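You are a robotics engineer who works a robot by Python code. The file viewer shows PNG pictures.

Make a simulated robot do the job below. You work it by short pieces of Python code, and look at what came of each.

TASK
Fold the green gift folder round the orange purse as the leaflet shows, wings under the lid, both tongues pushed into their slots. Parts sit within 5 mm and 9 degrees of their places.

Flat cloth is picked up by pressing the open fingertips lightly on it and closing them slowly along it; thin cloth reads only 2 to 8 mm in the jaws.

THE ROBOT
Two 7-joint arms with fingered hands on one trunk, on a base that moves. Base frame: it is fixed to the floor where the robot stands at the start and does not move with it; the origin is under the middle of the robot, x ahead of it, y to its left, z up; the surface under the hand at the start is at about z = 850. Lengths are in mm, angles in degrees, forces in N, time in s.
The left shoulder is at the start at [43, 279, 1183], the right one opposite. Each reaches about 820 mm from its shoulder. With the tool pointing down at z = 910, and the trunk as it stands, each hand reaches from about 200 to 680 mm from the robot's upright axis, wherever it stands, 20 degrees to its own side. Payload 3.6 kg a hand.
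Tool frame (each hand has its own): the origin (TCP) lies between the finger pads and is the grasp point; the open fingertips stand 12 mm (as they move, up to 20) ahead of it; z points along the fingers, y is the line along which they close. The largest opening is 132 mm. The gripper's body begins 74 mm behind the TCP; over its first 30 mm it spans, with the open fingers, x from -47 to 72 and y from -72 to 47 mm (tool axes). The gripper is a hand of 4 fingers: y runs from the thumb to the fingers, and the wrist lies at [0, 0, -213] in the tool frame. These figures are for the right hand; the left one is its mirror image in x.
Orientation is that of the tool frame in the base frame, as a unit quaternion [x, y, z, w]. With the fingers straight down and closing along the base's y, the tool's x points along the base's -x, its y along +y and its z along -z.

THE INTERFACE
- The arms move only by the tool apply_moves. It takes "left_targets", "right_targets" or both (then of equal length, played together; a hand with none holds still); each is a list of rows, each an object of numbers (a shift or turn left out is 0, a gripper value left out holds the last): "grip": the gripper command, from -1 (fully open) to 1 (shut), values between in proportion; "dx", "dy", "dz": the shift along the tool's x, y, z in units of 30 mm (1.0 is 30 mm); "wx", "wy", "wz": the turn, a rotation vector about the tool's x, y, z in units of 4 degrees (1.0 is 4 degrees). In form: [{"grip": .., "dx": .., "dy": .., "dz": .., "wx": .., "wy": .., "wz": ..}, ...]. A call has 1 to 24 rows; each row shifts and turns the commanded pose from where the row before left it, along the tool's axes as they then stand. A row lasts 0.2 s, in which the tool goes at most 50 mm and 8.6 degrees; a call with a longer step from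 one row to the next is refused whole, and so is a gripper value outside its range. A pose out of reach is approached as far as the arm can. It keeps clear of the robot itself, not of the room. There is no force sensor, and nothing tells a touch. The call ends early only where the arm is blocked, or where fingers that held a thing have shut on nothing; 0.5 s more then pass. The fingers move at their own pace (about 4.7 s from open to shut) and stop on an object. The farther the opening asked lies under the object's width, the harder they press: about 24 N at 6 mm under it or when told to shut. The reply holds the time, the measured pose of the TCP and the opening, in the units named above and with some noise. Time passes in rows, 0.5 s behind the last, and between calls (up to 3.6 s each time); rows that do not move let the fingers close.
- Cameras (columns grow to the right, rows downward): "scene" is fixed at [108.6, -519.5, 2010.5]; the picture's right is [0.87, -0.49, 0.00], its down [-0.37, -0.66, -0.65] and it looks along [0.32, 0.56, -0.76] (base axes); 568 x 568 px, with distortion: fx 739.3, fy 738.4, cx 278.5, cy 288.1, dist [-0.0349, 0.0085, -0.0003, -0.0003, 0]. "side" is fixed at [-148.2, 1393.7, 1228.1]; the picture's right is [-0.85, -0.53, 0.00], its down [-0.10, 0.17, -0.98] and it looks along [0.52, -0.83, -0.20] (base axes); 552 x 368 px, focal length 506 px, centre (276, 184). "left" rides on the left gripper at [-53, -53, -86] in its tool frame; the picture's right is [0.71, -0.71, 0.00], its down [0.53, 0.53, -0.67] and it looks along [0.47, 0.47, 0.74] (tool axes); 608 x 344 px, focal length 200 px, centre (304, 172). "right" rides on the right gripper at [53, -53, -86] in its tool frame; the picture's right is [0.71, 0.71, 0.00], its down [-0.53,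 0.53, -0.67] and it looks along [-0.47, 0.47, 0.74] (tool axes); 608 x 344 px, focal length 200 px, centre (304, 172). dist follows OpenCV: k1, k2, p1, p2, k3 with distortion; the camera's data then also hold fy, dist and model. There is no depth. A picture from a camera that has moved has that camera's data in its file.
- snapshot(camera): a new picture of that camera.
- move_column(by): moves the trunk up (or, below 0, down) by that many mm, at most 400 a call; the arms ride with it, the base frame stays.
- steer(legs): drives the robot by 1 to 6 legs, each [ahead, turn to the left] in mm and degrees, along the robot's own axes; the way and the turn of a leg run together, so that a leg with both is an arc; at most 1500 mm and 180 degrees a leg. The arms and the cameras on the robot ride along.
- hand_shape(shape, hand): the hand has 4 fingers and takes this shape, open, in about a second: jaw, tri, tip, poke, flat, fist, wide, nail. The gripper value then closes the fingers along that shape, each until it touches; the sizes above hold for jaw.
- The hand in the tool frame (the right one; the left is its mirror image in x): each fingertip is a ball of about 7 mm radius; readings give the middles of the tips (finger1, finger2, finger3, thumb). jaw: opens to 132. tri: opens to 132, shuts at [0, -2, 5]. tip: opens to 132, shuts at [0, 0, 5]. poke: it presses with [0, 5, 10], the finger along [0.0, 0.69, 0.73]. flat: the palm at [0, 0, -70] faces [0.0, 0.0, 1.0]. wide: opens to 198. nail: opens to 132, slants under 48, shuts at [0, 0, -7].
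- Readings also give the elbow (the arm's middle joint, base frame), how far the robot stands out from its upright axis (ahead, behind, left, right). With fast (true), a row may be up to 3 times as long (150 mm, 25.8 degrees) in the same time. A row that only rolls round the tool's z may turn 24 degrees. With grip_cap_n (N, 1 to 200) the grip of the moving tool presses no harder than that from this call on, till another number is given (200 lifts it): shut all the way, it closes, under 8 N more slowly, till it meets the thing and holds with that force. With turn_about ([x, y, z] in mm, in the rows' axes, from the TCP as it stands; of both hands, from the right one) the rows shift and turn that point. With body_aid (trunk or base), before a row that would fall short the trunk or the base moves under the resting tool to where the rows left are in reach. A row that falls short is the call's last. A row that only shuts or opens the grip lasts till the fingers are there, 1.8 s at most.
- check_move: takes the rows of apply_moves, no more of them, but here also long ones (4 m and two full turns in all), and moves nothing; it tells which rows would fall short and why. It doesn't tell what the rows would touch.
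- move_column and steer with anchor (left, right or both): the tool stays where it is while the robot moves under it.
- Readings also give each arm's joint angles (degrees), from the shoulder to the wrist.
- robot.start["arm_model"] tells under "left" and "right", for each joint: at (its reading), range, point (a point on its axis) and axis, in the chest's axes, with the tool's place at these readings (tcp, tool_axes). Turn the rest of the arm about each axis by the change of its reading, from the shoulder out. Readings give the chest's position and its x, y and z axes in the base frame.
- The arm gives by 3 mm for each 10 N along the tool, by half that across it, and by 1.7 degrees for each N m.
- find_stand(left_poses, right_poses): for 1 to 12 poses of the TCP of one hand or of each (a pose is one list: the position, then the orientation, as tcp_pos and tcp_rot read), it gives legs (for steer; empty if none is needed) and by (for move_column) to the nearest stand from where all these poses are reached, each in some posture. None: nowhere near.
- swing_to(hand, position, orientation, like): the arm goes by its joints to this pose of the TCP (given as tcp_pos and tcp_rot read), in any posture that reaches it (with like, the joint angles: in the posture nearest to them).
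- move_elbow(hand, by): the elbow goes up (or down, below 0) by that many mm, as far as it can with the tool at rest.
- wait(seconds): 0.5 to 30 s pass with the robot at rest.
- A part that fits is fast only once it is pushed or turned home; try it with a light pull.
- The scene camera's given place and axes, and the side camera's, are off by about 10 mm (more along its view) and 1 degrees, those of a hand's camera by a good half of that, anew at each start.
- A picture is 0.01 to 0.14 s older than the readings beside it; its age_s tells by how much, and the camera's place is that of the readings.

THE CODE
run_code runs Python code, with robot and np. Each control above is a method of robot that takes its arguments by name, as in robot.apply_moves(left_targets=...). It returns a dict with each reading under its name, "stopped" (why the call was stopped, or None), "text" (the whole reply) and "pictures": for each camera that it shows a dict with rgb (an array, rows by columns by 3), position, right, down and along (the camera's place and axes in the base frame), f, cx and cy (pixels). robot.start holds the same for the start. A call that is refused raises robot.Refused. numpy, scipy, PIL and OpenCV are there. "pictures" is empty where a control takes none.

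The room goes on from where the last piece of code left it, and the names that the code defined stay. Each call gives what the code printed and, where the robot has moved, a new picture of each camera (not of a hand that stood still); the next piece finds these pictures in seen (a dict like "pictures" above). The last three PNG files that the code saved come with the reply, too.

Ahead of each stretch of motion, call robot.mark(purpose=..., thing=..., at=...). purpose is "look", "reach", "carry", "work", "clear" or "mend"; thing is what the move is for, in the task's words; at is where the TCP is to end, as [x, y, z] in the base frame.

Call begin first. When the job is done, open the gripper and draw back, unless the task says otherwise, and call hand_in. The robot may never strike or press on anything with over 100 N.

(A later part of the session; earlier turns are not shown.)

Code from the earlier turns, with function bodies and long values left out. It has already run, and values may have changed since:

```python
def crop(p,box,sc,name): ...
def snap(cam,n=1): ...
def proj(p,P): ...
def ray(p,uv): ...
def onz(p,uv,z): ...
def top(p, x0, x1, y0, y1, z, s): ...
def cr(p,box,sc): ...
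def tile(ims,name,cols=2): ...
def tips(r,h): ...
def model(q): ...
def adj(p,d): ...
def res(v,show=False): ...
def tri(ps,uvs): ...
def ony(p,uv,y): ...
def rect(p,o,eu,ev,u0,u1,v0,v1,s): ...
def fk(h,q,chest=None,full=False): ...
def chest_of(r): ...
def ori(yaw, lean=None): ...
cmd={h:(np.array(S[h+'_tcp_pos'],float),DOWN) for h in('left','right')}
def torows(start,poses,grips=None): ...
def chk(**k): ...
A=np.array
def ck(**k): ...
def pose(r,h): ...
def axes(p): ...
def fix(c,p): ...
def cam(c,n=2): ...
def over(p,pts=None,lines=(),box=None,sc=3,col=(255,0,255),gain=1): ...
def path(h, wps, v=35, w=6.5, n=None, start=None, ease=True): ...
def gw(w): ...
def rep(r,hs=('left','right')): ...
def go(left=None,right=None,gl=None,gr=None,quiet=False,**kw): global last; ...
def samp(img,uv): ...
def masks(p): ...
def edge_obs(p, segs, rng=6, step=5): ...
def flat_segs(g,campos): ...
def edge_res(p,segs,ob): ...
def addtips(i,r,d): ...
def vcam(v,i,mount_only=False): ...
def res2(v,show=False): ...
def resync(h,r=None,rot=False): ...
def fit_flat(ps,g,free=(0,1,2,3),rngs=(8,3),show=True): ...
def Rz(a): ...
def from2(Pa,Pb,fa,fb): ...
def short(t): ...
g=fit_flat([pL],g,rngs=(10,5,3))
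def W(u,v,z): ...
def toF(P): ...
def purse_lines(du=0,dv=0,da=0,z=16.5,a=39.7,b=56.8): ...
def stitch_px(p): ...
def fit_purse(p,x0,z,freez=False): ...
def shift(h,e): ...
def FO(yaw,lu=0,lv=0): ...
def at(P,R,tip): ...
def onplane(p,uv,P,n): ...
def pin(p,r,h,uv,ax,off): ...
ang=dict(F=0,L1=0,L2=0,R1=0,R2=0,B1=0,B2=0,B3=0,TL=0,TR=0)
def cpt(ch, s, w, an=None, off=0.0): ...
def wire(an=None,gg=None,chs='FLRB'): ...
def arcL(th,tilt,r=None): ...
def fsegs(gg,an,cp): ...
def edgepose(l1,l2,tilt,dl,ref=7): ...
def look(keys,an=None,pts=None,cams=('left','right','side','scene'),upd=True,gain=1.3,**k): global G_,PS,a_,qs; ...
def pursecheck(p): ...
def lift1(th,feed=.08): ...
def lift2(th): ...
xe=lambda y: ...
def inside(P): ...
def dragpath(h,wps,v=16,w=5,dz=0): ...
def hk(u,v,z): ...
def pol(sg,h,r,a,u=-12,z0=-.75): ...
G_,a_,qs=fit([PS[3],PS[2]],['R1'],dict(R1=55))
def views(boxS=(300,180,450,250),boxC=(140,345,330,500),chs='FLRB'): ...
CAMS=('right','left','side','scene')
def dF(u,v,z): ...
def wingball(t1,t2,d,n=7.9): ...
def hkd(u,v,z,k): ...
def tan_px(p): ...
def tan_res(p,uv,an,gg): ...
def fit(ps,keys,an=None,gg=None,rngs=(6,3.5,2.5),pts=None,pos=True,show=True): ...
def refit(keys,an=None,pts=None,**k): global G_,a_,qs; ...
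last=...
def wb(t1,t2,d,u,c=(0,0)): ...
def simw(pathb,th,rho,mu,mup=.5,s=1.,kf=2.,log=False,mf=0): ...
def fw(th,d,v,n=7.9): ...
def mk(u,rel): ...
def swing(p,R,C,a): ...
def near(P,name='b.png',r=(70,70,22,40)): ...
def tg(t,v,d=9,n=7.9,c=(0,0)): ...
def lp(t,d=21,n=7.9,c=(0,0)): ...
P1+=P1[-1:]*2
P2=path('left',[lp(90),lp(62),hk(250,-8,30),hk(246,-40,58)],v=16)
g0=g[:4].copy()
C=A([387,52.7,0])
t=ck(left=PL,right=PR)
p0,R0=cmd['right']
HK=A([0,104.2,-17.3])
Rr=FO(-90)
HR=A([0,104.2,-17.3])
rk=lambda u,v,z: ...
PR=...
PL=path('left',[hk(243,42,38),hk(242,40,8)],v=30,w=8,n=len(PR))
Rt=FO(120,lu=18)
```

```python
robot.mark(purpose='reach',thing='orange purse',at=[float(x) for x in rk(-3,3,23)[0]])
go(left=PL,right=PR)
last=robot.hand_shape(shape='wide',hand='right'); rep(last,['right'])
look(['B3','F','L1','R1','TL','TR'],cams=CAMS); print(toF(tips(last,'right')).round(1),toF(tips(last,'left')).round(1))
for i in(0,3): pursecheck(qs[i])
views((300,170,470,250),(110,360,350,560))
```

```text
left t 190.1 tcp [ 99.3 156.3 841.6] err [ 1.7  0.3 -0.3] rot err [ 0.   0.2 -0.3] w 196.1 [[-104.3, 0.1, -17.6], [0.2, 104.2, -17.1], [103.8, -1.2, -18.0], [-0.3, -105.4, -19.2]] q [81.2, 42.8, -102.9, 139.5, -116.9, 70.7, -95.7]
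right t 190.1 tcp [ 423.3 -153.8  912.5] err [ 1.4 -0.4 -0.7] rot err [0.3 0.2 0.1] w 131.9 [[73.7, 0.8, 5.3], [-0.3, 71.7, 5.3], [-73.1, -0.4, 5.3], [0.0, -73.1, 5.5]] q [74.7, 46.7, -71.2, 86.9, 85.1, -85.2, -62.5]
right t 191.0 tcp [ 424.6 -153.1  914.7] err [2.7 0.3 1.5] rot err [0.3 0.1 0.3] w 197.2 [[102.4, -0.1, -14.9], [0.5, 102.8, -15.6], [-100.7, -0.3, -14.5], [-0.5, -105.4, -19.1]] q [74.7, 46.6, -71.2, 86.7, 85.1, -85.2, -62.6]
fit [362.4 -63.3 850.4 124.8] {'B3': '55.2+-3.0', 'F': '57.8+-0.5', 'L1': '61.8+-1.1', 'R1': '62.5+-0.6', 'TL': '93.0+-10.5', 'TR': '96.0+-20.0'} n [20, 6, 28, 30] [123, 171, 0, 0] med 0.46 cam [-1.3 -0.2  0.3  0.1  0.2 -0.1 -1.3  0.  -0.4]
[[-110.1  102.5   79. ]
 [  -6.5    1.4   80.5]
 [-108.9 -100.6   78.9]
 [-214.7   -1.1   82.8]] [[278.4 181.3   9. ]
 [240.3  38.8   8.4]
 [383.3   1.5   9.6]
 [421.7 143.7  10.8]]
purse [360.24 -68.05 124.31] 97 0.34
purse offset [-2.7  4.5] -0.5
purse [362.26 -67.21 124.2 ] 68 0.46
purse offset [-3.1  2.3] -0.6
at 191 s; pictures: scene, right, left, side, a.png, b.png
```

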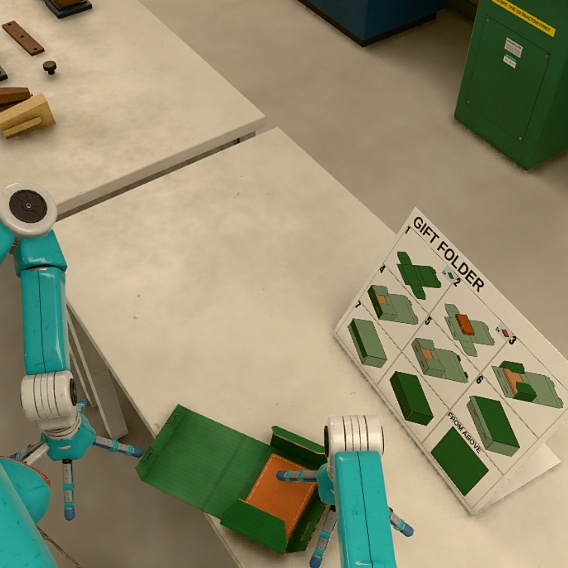

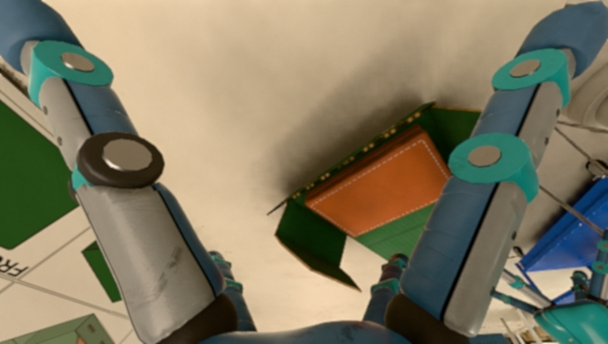

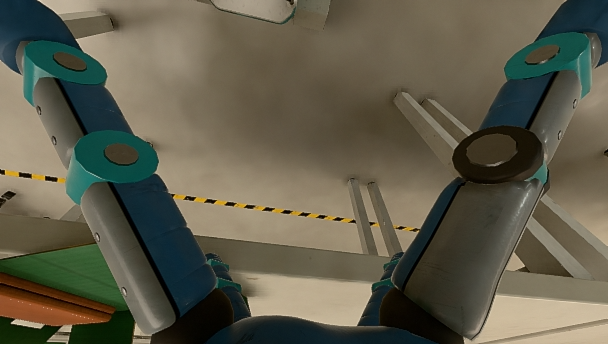

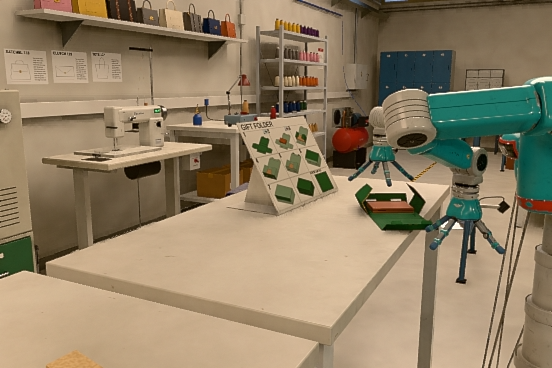

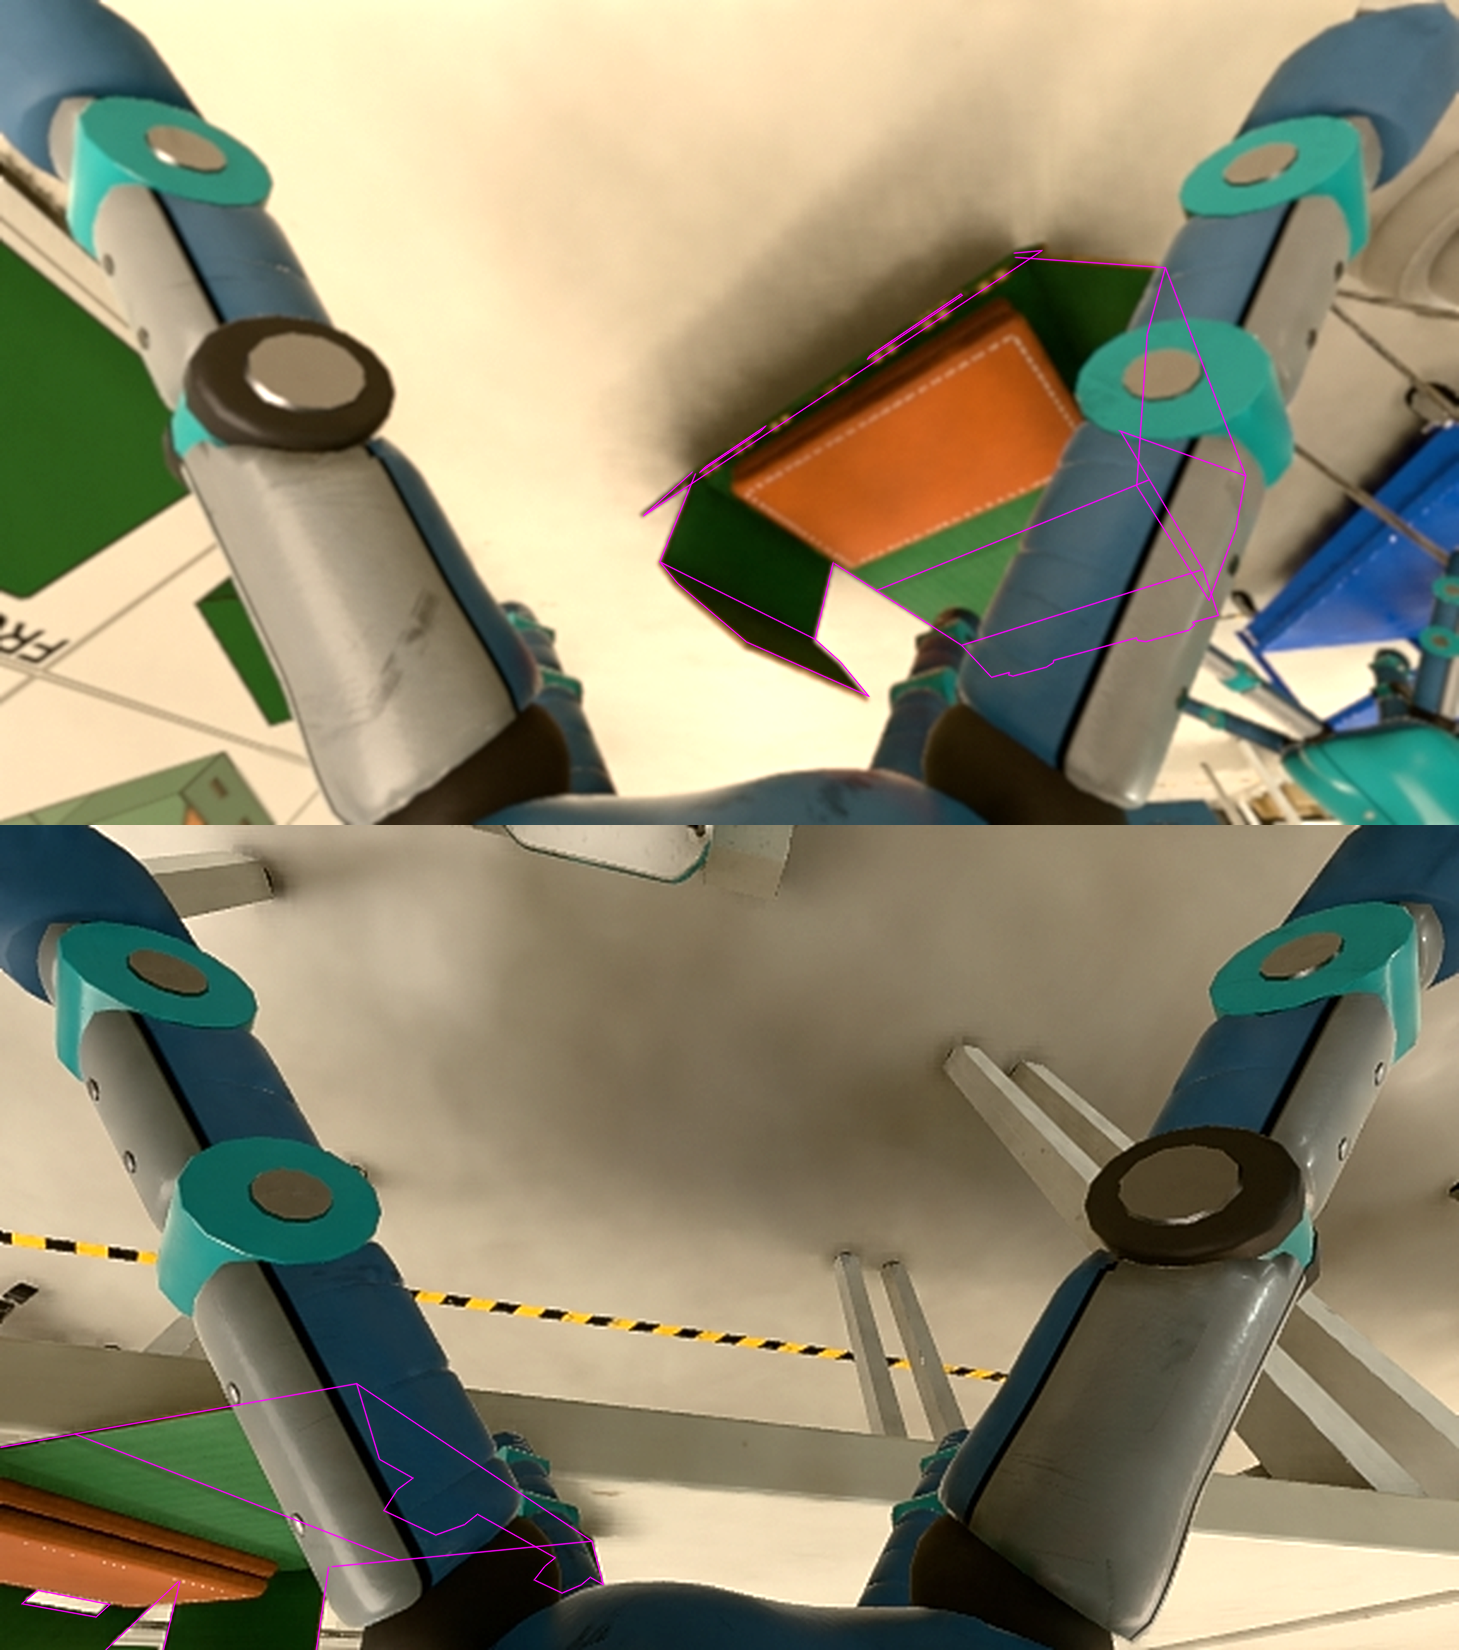

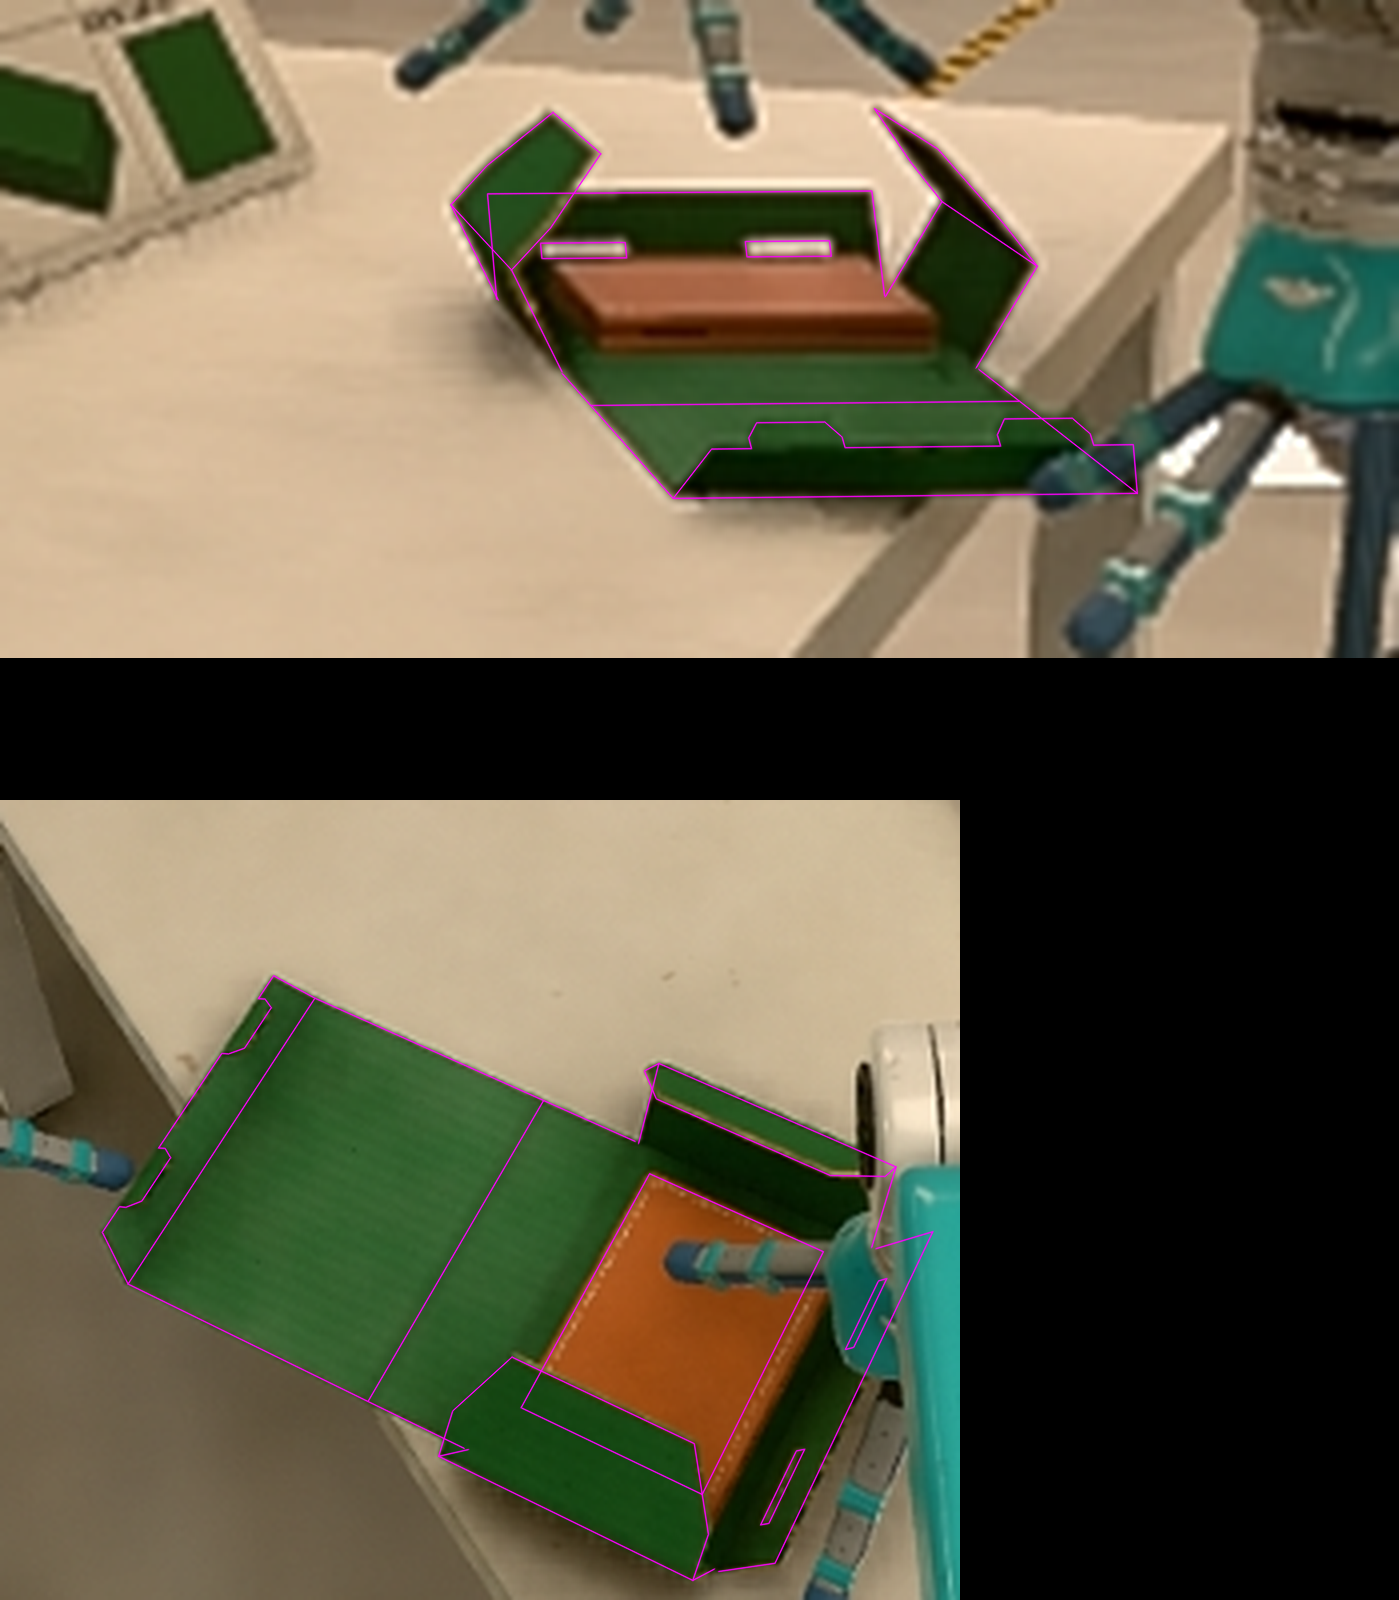

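```python
g[2]=851.0; e=A([-2,0,0]); rk=lambda u,v,z: at(W(u,v,z)+e,Rr,HR)
PR=path('right',[rk(-3,3,32)],v=14)
PR+=path('right',[rk(-3,3,21)],n=3,start=PR[-1])
PR+=path('right',[rk(1.5,-1.8,21)],n=3,start=PR[-1])
robot.mark(purpose='mend',thing='orange purse',at=[float(x) for x in PR[-1][0]])
go(right=PR); g0=g[:4].copy()
look(['F'],cams=CAMS); print(toF(tips(last,'right'))[1].round(1),'card moved',Rz(g[3]).inv().apply(g[:3]-g0[:3]).round(1))
for i in(0,3): pursecheck(qs[i])
views((300,170,470,250),(110,360,350,560))
```

```text
right t 193.6 tcp [ 423.9 -144.3  855.9] err [3.3 2.2 1.2] rot err [0.3 0.1 0.3] w 196.6 [[103.0, -0.6, -17.3], [0.3, 103.7, -18.1], [-103.8, -0.4, -16.8], [0.2, -105.0, -17.7]] q [71.1, 42.7, -74.7, 82.8, 81.4, -79.5, -63.1]
fit [364.5 -62.3 850.6 125.3] {'F': '56.5+-0.4'} n [33, 9, 25, 29] [125, 156, 0, 0] med 0.45 cam [-0.5 -1.3  0.4 -0.1  0.1 -0.2 -0.  -1.1 -0.7]
[ 2.3 -1.  24. ] card moved [-0.4 -2.3 -0.4]
purse [364.47 -66.37 124.5 ] 36 0.28
purse offset [-3.4  2.4] -0.8
purse [364.01 -65.91 124.89] 61 0.34
purse offset [-2.7  2.5] -0.4
at 194 s; pictures: scene, right, side, a.png, b.png
```

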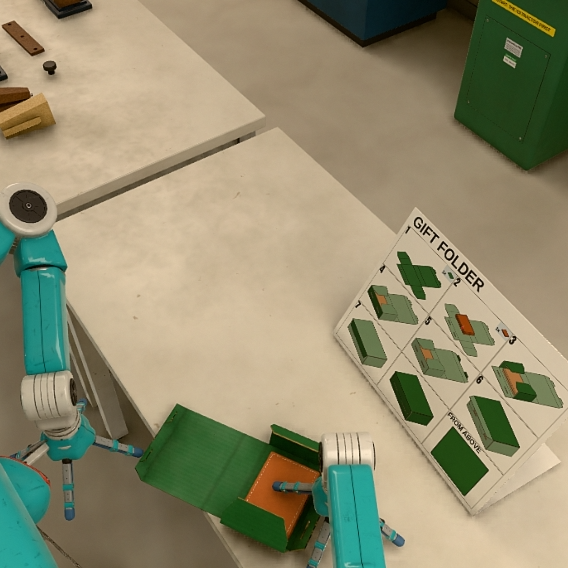

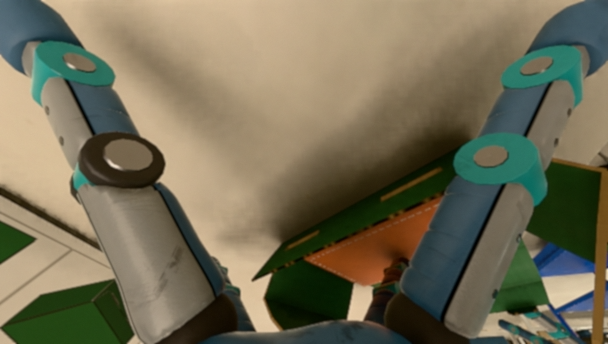

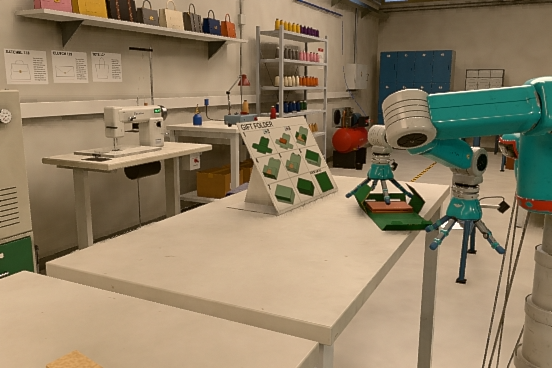

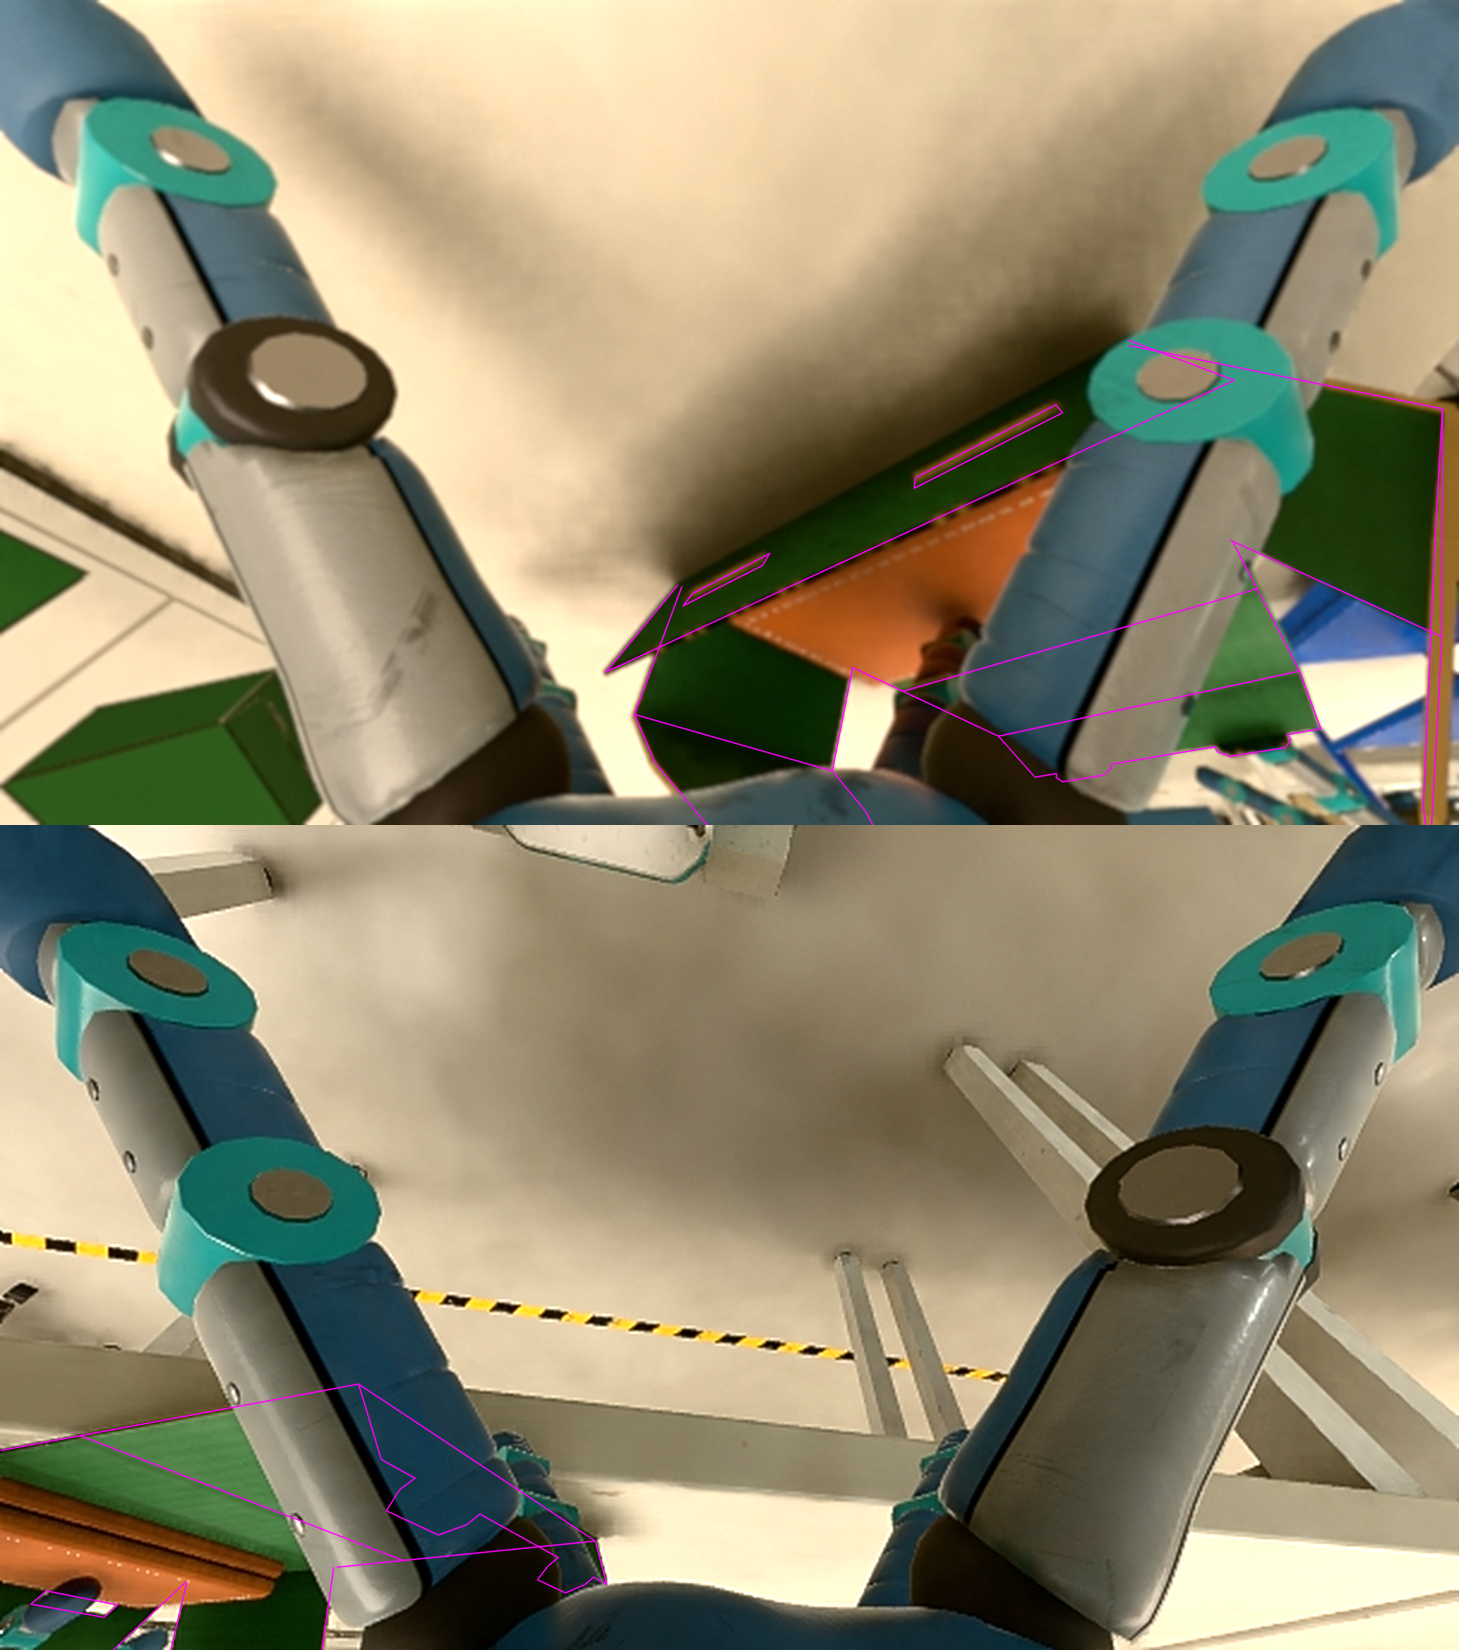

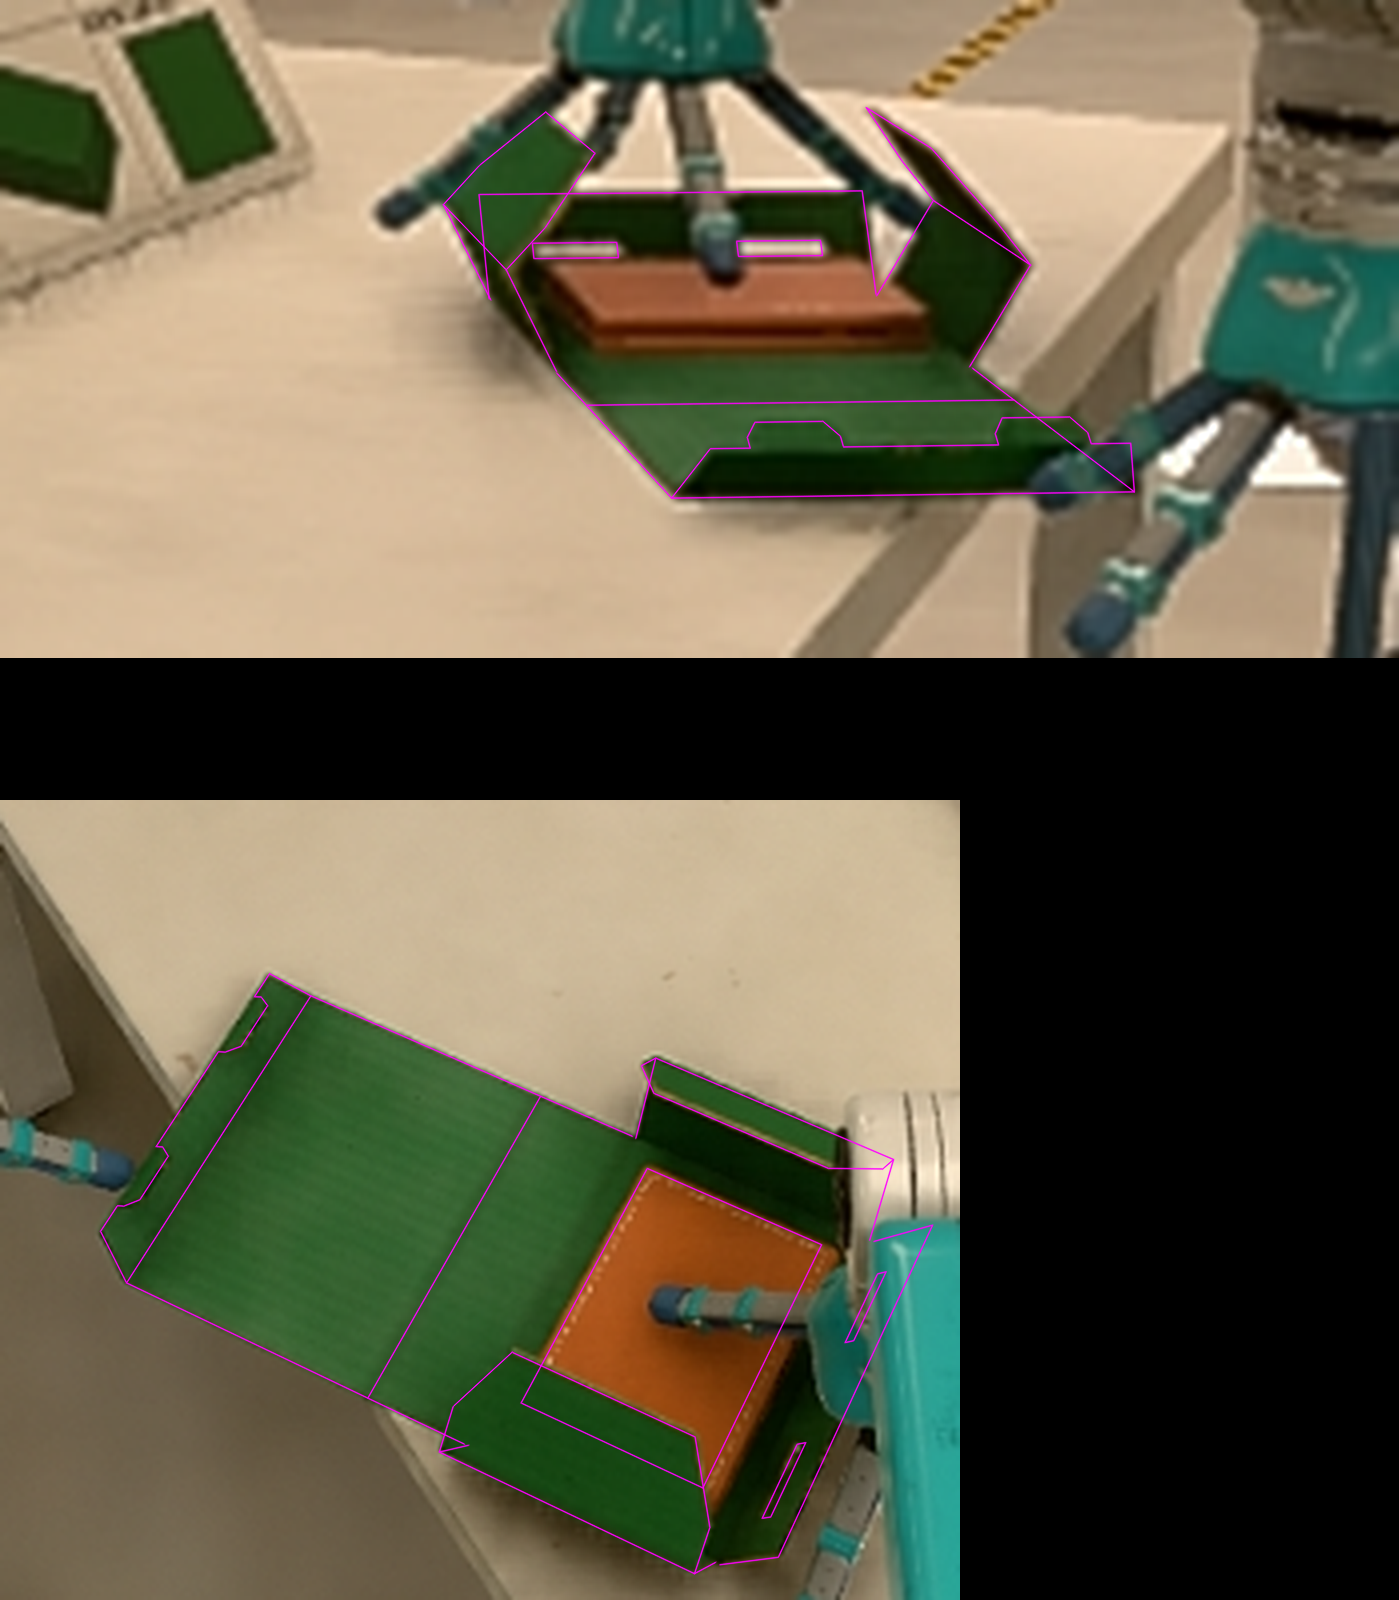

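```python
g[2]=851.0; Rh=FO(120,lu=-9); hh=lambda u,v,z: at(W(u,v,z),Rh,HK)
PL=path('left',[hk(243,38,40),at(W(212,28,48),FO(120,lu=-3),HK),hh(125,3,32),hh(112,0,12)],v=26)
PL+=path('left',[hh(112,0,2.5)],n=3,start=PL[-1])
t=ck(left=PL); assert t.startswith('every'),t
robot.mark(purpose='mend',thing='orange purse',at=[float(x) for x in PL[-1][0]])
go(left=PL); g0=g[:4].copy()
p0,R0=cmd['right']
go(right=path('right',[(p0+dF(4.5,-4,-1),R0)],n=4))
look(['F'],cams=CAMS); print(toF(tips(last,'right'))[1].round(1),toF(tips(last,'left'))[1:3].round(1),'card moved',Rz(g[3]).inv().apply(g[:3]-g0[:3]).round(1))
for i in(0,1,3): pursecheck(qs[i])
views((300,170,470,250),(110,360,350,560))
```

```text
left t 196.5 tcp [205.6  75.8 852.1] err [1.4 1.8 1.6] rot err [-0.3 -0.7  0.1] w 196.2 [[-104.3, 0.1, -17.6], [0.4, 104.1, -17.7], [103.8, -1.2, -18.0], [-0.3, -105.4, -19.2]] q [88.9, 24.4, -96.3, 106.0, -92.0, 74.5, -114.2]
right t 197.8 tcp [ 423.8 -138.5  855.8] err [2.5 2.  2.1] rot err [0.3 0.1 0.3] w 196.0 [[103.8, 0.2, -17.3], [-0.4, 104.2, -18.6], [-104.4, -0.3, -18.1], [0.3, -104.4, -19.0]] q [71.3, 41.8, -74.7, 82.2, 81.3, -79.6, -62.8]
fit [363.8 -61.9 850.8 125.2] {'F': '56.7+-0.4'} n [26, 30, 20, 22] [121, 121, 0, 0] med 0.47 cam [-0.7 -0.3  1.5 -0.2  0.  -0.1 -0.8 -0.4 -0.4]
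[ 6.9 -5.3 24.2] [[111.4  -2.9   6.2]
 [253.8 -39.1  27.3]] card moved [ 0.7  0.3 -0.2]
purse [363.9  -65.21 124.71] 50 0.37
purse offset [-2.8  1.9] -0.5
purse [361.19 -64.33 124.76] 109 0.33
purse offset [-0.5  3.6] -0.5
purse [363.44 -64.9  124.72] 48 0.53
purse offset [-2.2  2.1] -0.5
at 198 s; pictures: scene, right, left, side, a.png, b.png
```

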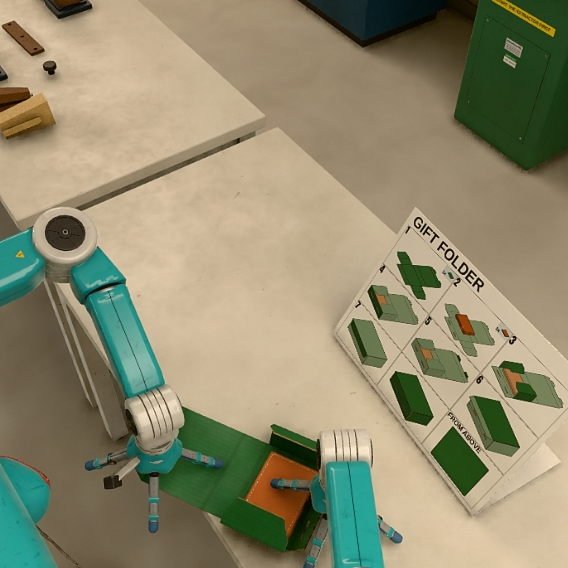

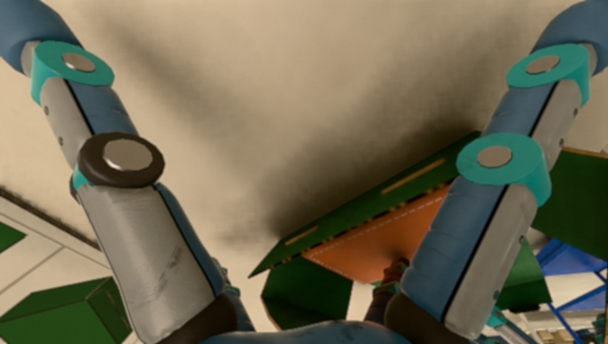

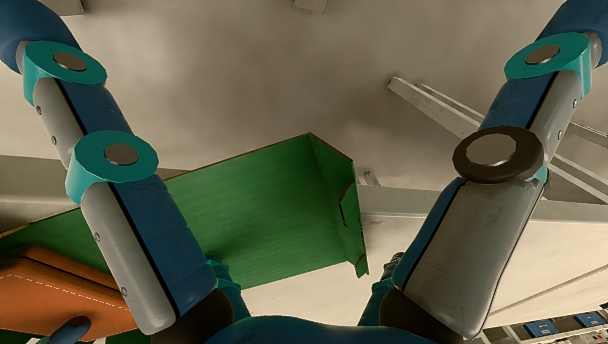

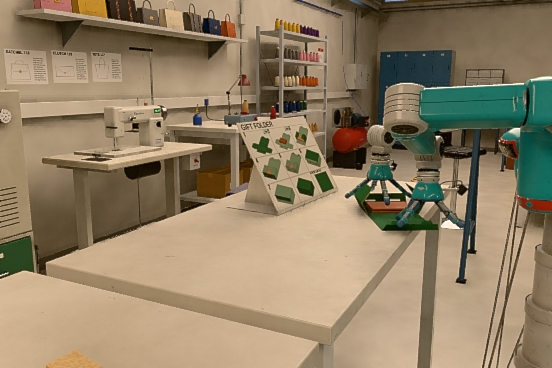

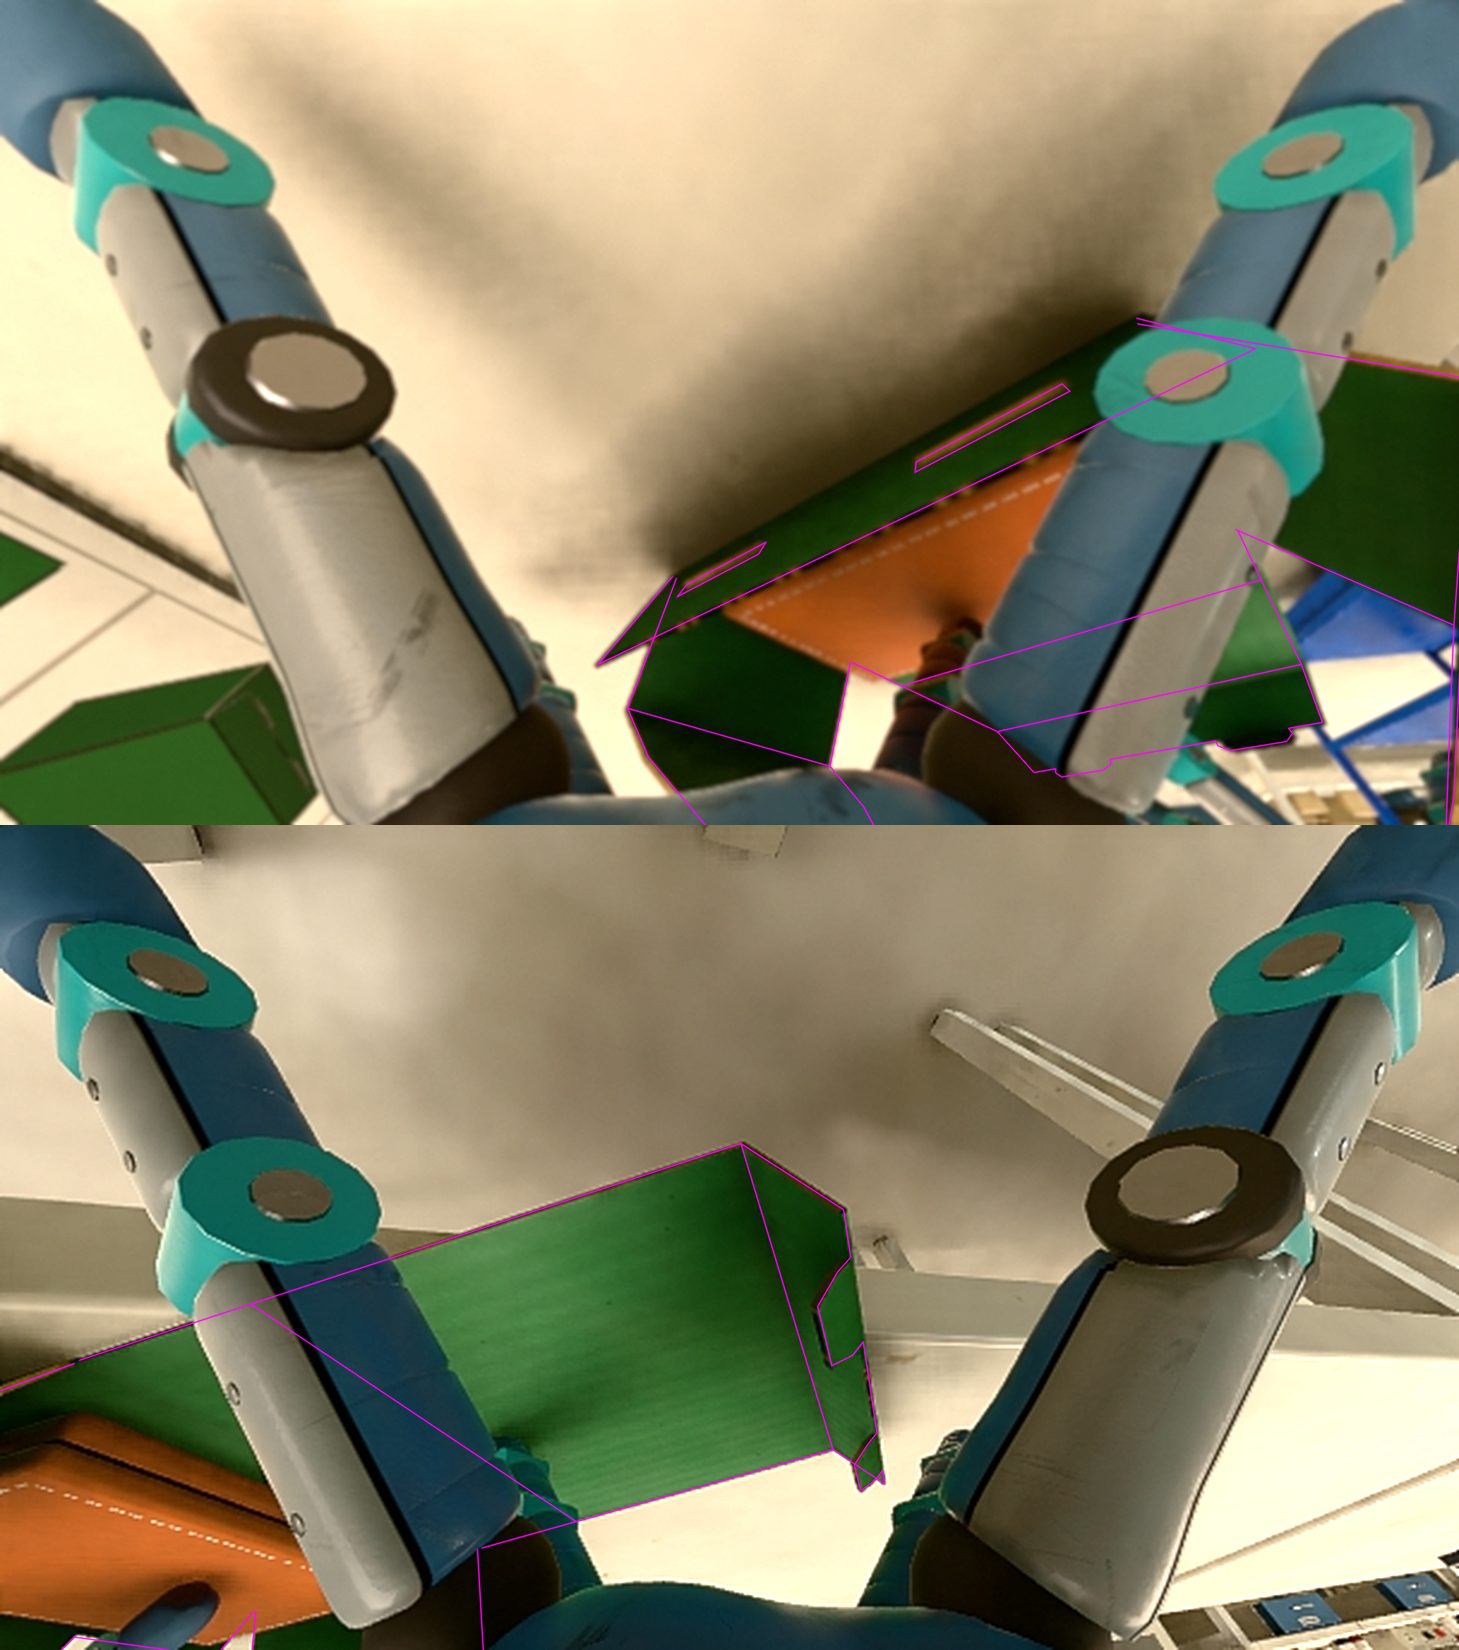

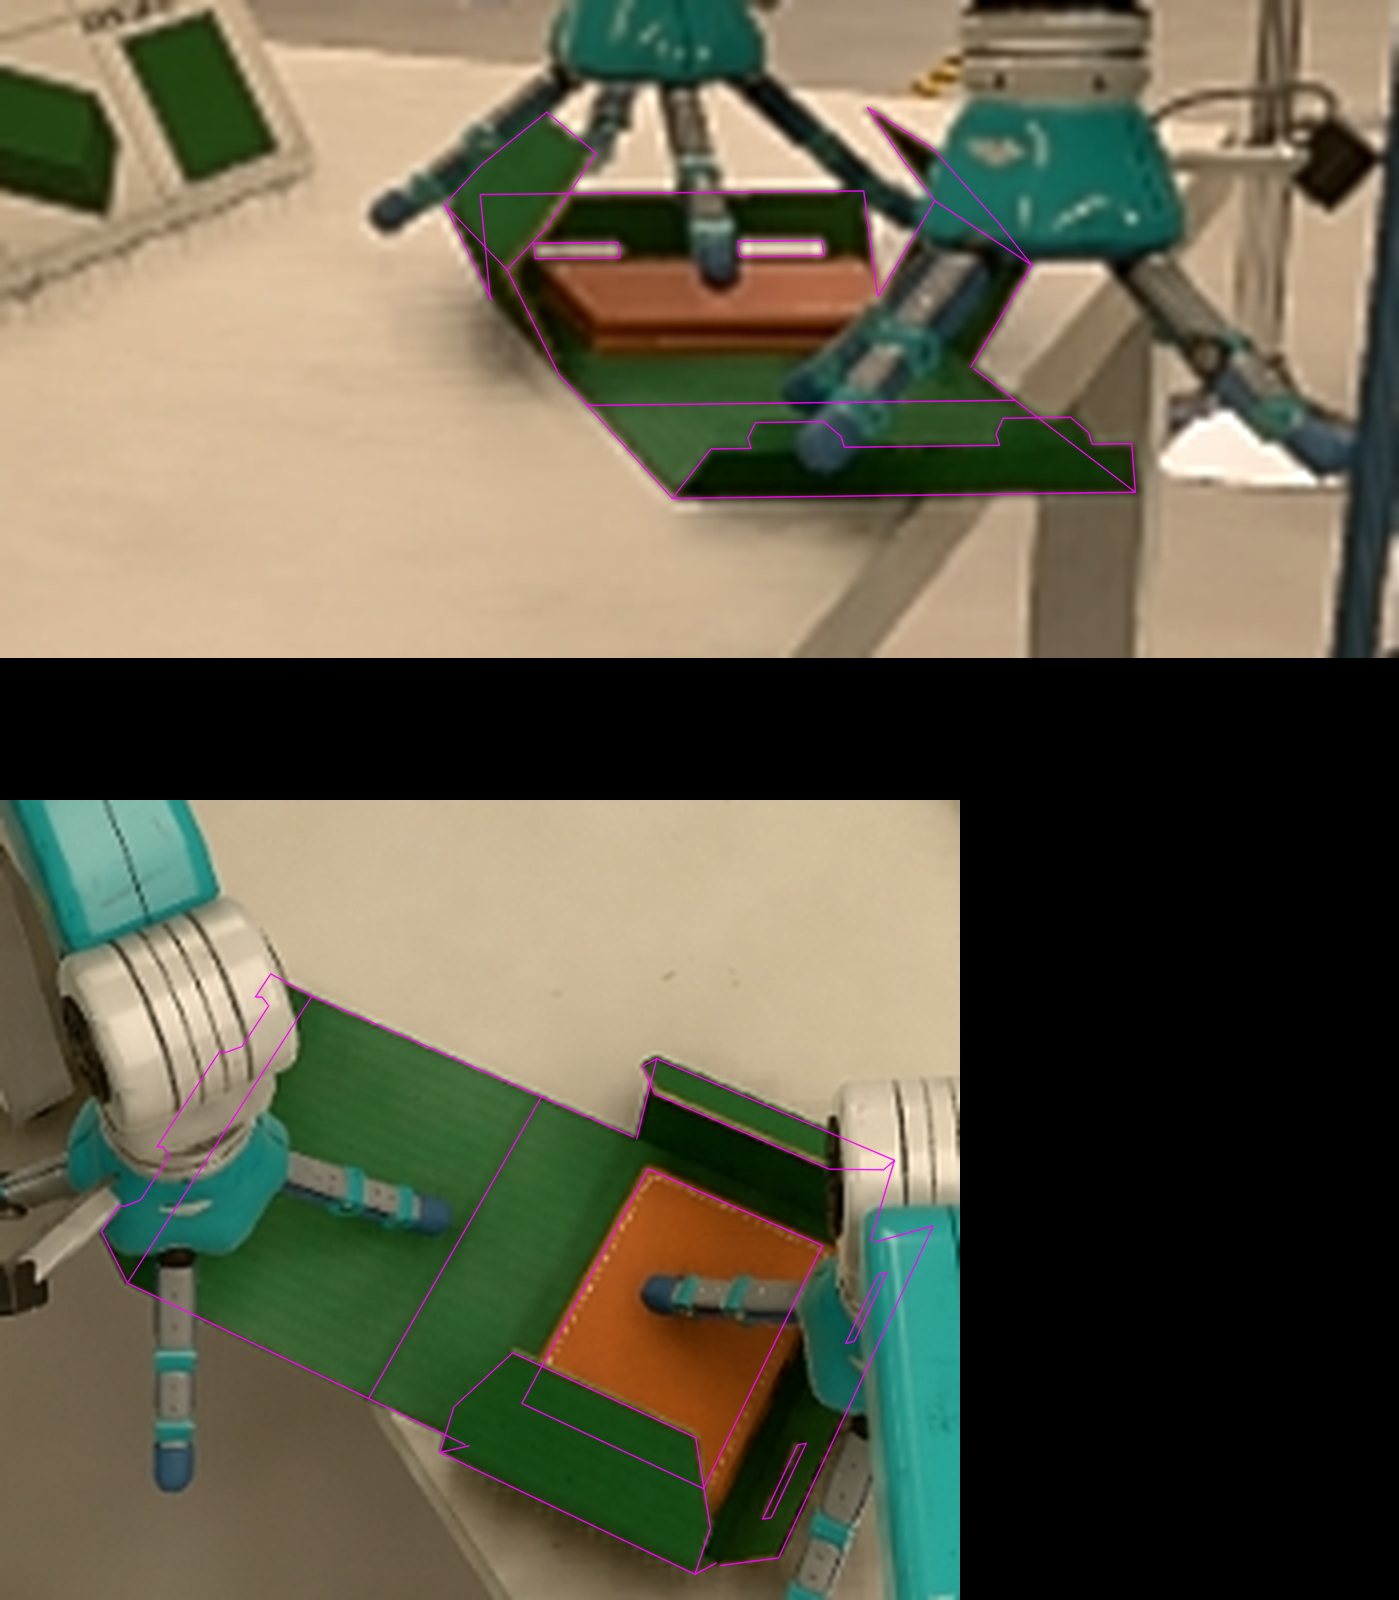

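```python
g[2]=851.0; e=A([-2.3,-1.3,-.5]); Rp_=FO(-90,lu=9); rp=lambda u,v,z: at(W(u,v,z)+e,Rp_,HR)
PR=path('right',[rk(3,-2,32),rp(-40,50,33),rp(-52.5,72,29),rp(-52.5,72,19)],v=18,w=5)
PR+=path('right',[rp(-48,66.4,19)],n=4,start=PR[-1])
t=ck(right=PR); assert t.startswith('every'),t
robot.mark(purpose='mend',thing='orange purse',at=[float(x) for x in PR[-1][0]])
go(right=PR); g0=g[:4].copy()
look(['F'],cams=CAMS); print(toF(tips(last,'right'))[1].round(1),'card moved',Rz(g[3]).inv().apply(g[:3]-g0[:3]).round(1))
for i in(0,1,3): pursecheck(qs[i])
views((300,170,470,250),(110,360,350,560))
```

```text
right t 200.9 tcp [ 398.1 -226.   869.5] err [2.2 1.  0.8] rot err [ 0.2 -0.2 -0. ] w 195.8 [[103.8, 0.2, -17.3], [-0.1, 104.6, -17.2], [-104.4, -0.3, -18.1], [0.3, -104.4, -19.0]] q [69.3, 55.7, -76.5, 100.1, 74.2, -82.1, -57.0]
fit [362.4 -62.3 850.3 125.2] {'F': '56.2+-0.5'} n [19, 28, 22, 32] [142, 121, 0, 0] med 0.47 cam [-2.3 -0.3  1.  -0.8 -0.1 -0.4 -2.2 -1.  -0.9]
[-48.4  65.1  19.9] card moved [ 0.5  1.4 -0.7]
purse [363.45 -60.07 122.66] 52 0.38
purse offset [ 1.2 -2.1] -2.6
purse [360.23 -59.6  123.33] 130 0.33
purse offset [3.4 0.2] -1.9
purse [362.7  -60.65 123.14] 93 0.44
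purse offset [ 1.1 -1.2] -2.1
at 201 s; pictures: scene, right, side, a.png, b.png
```

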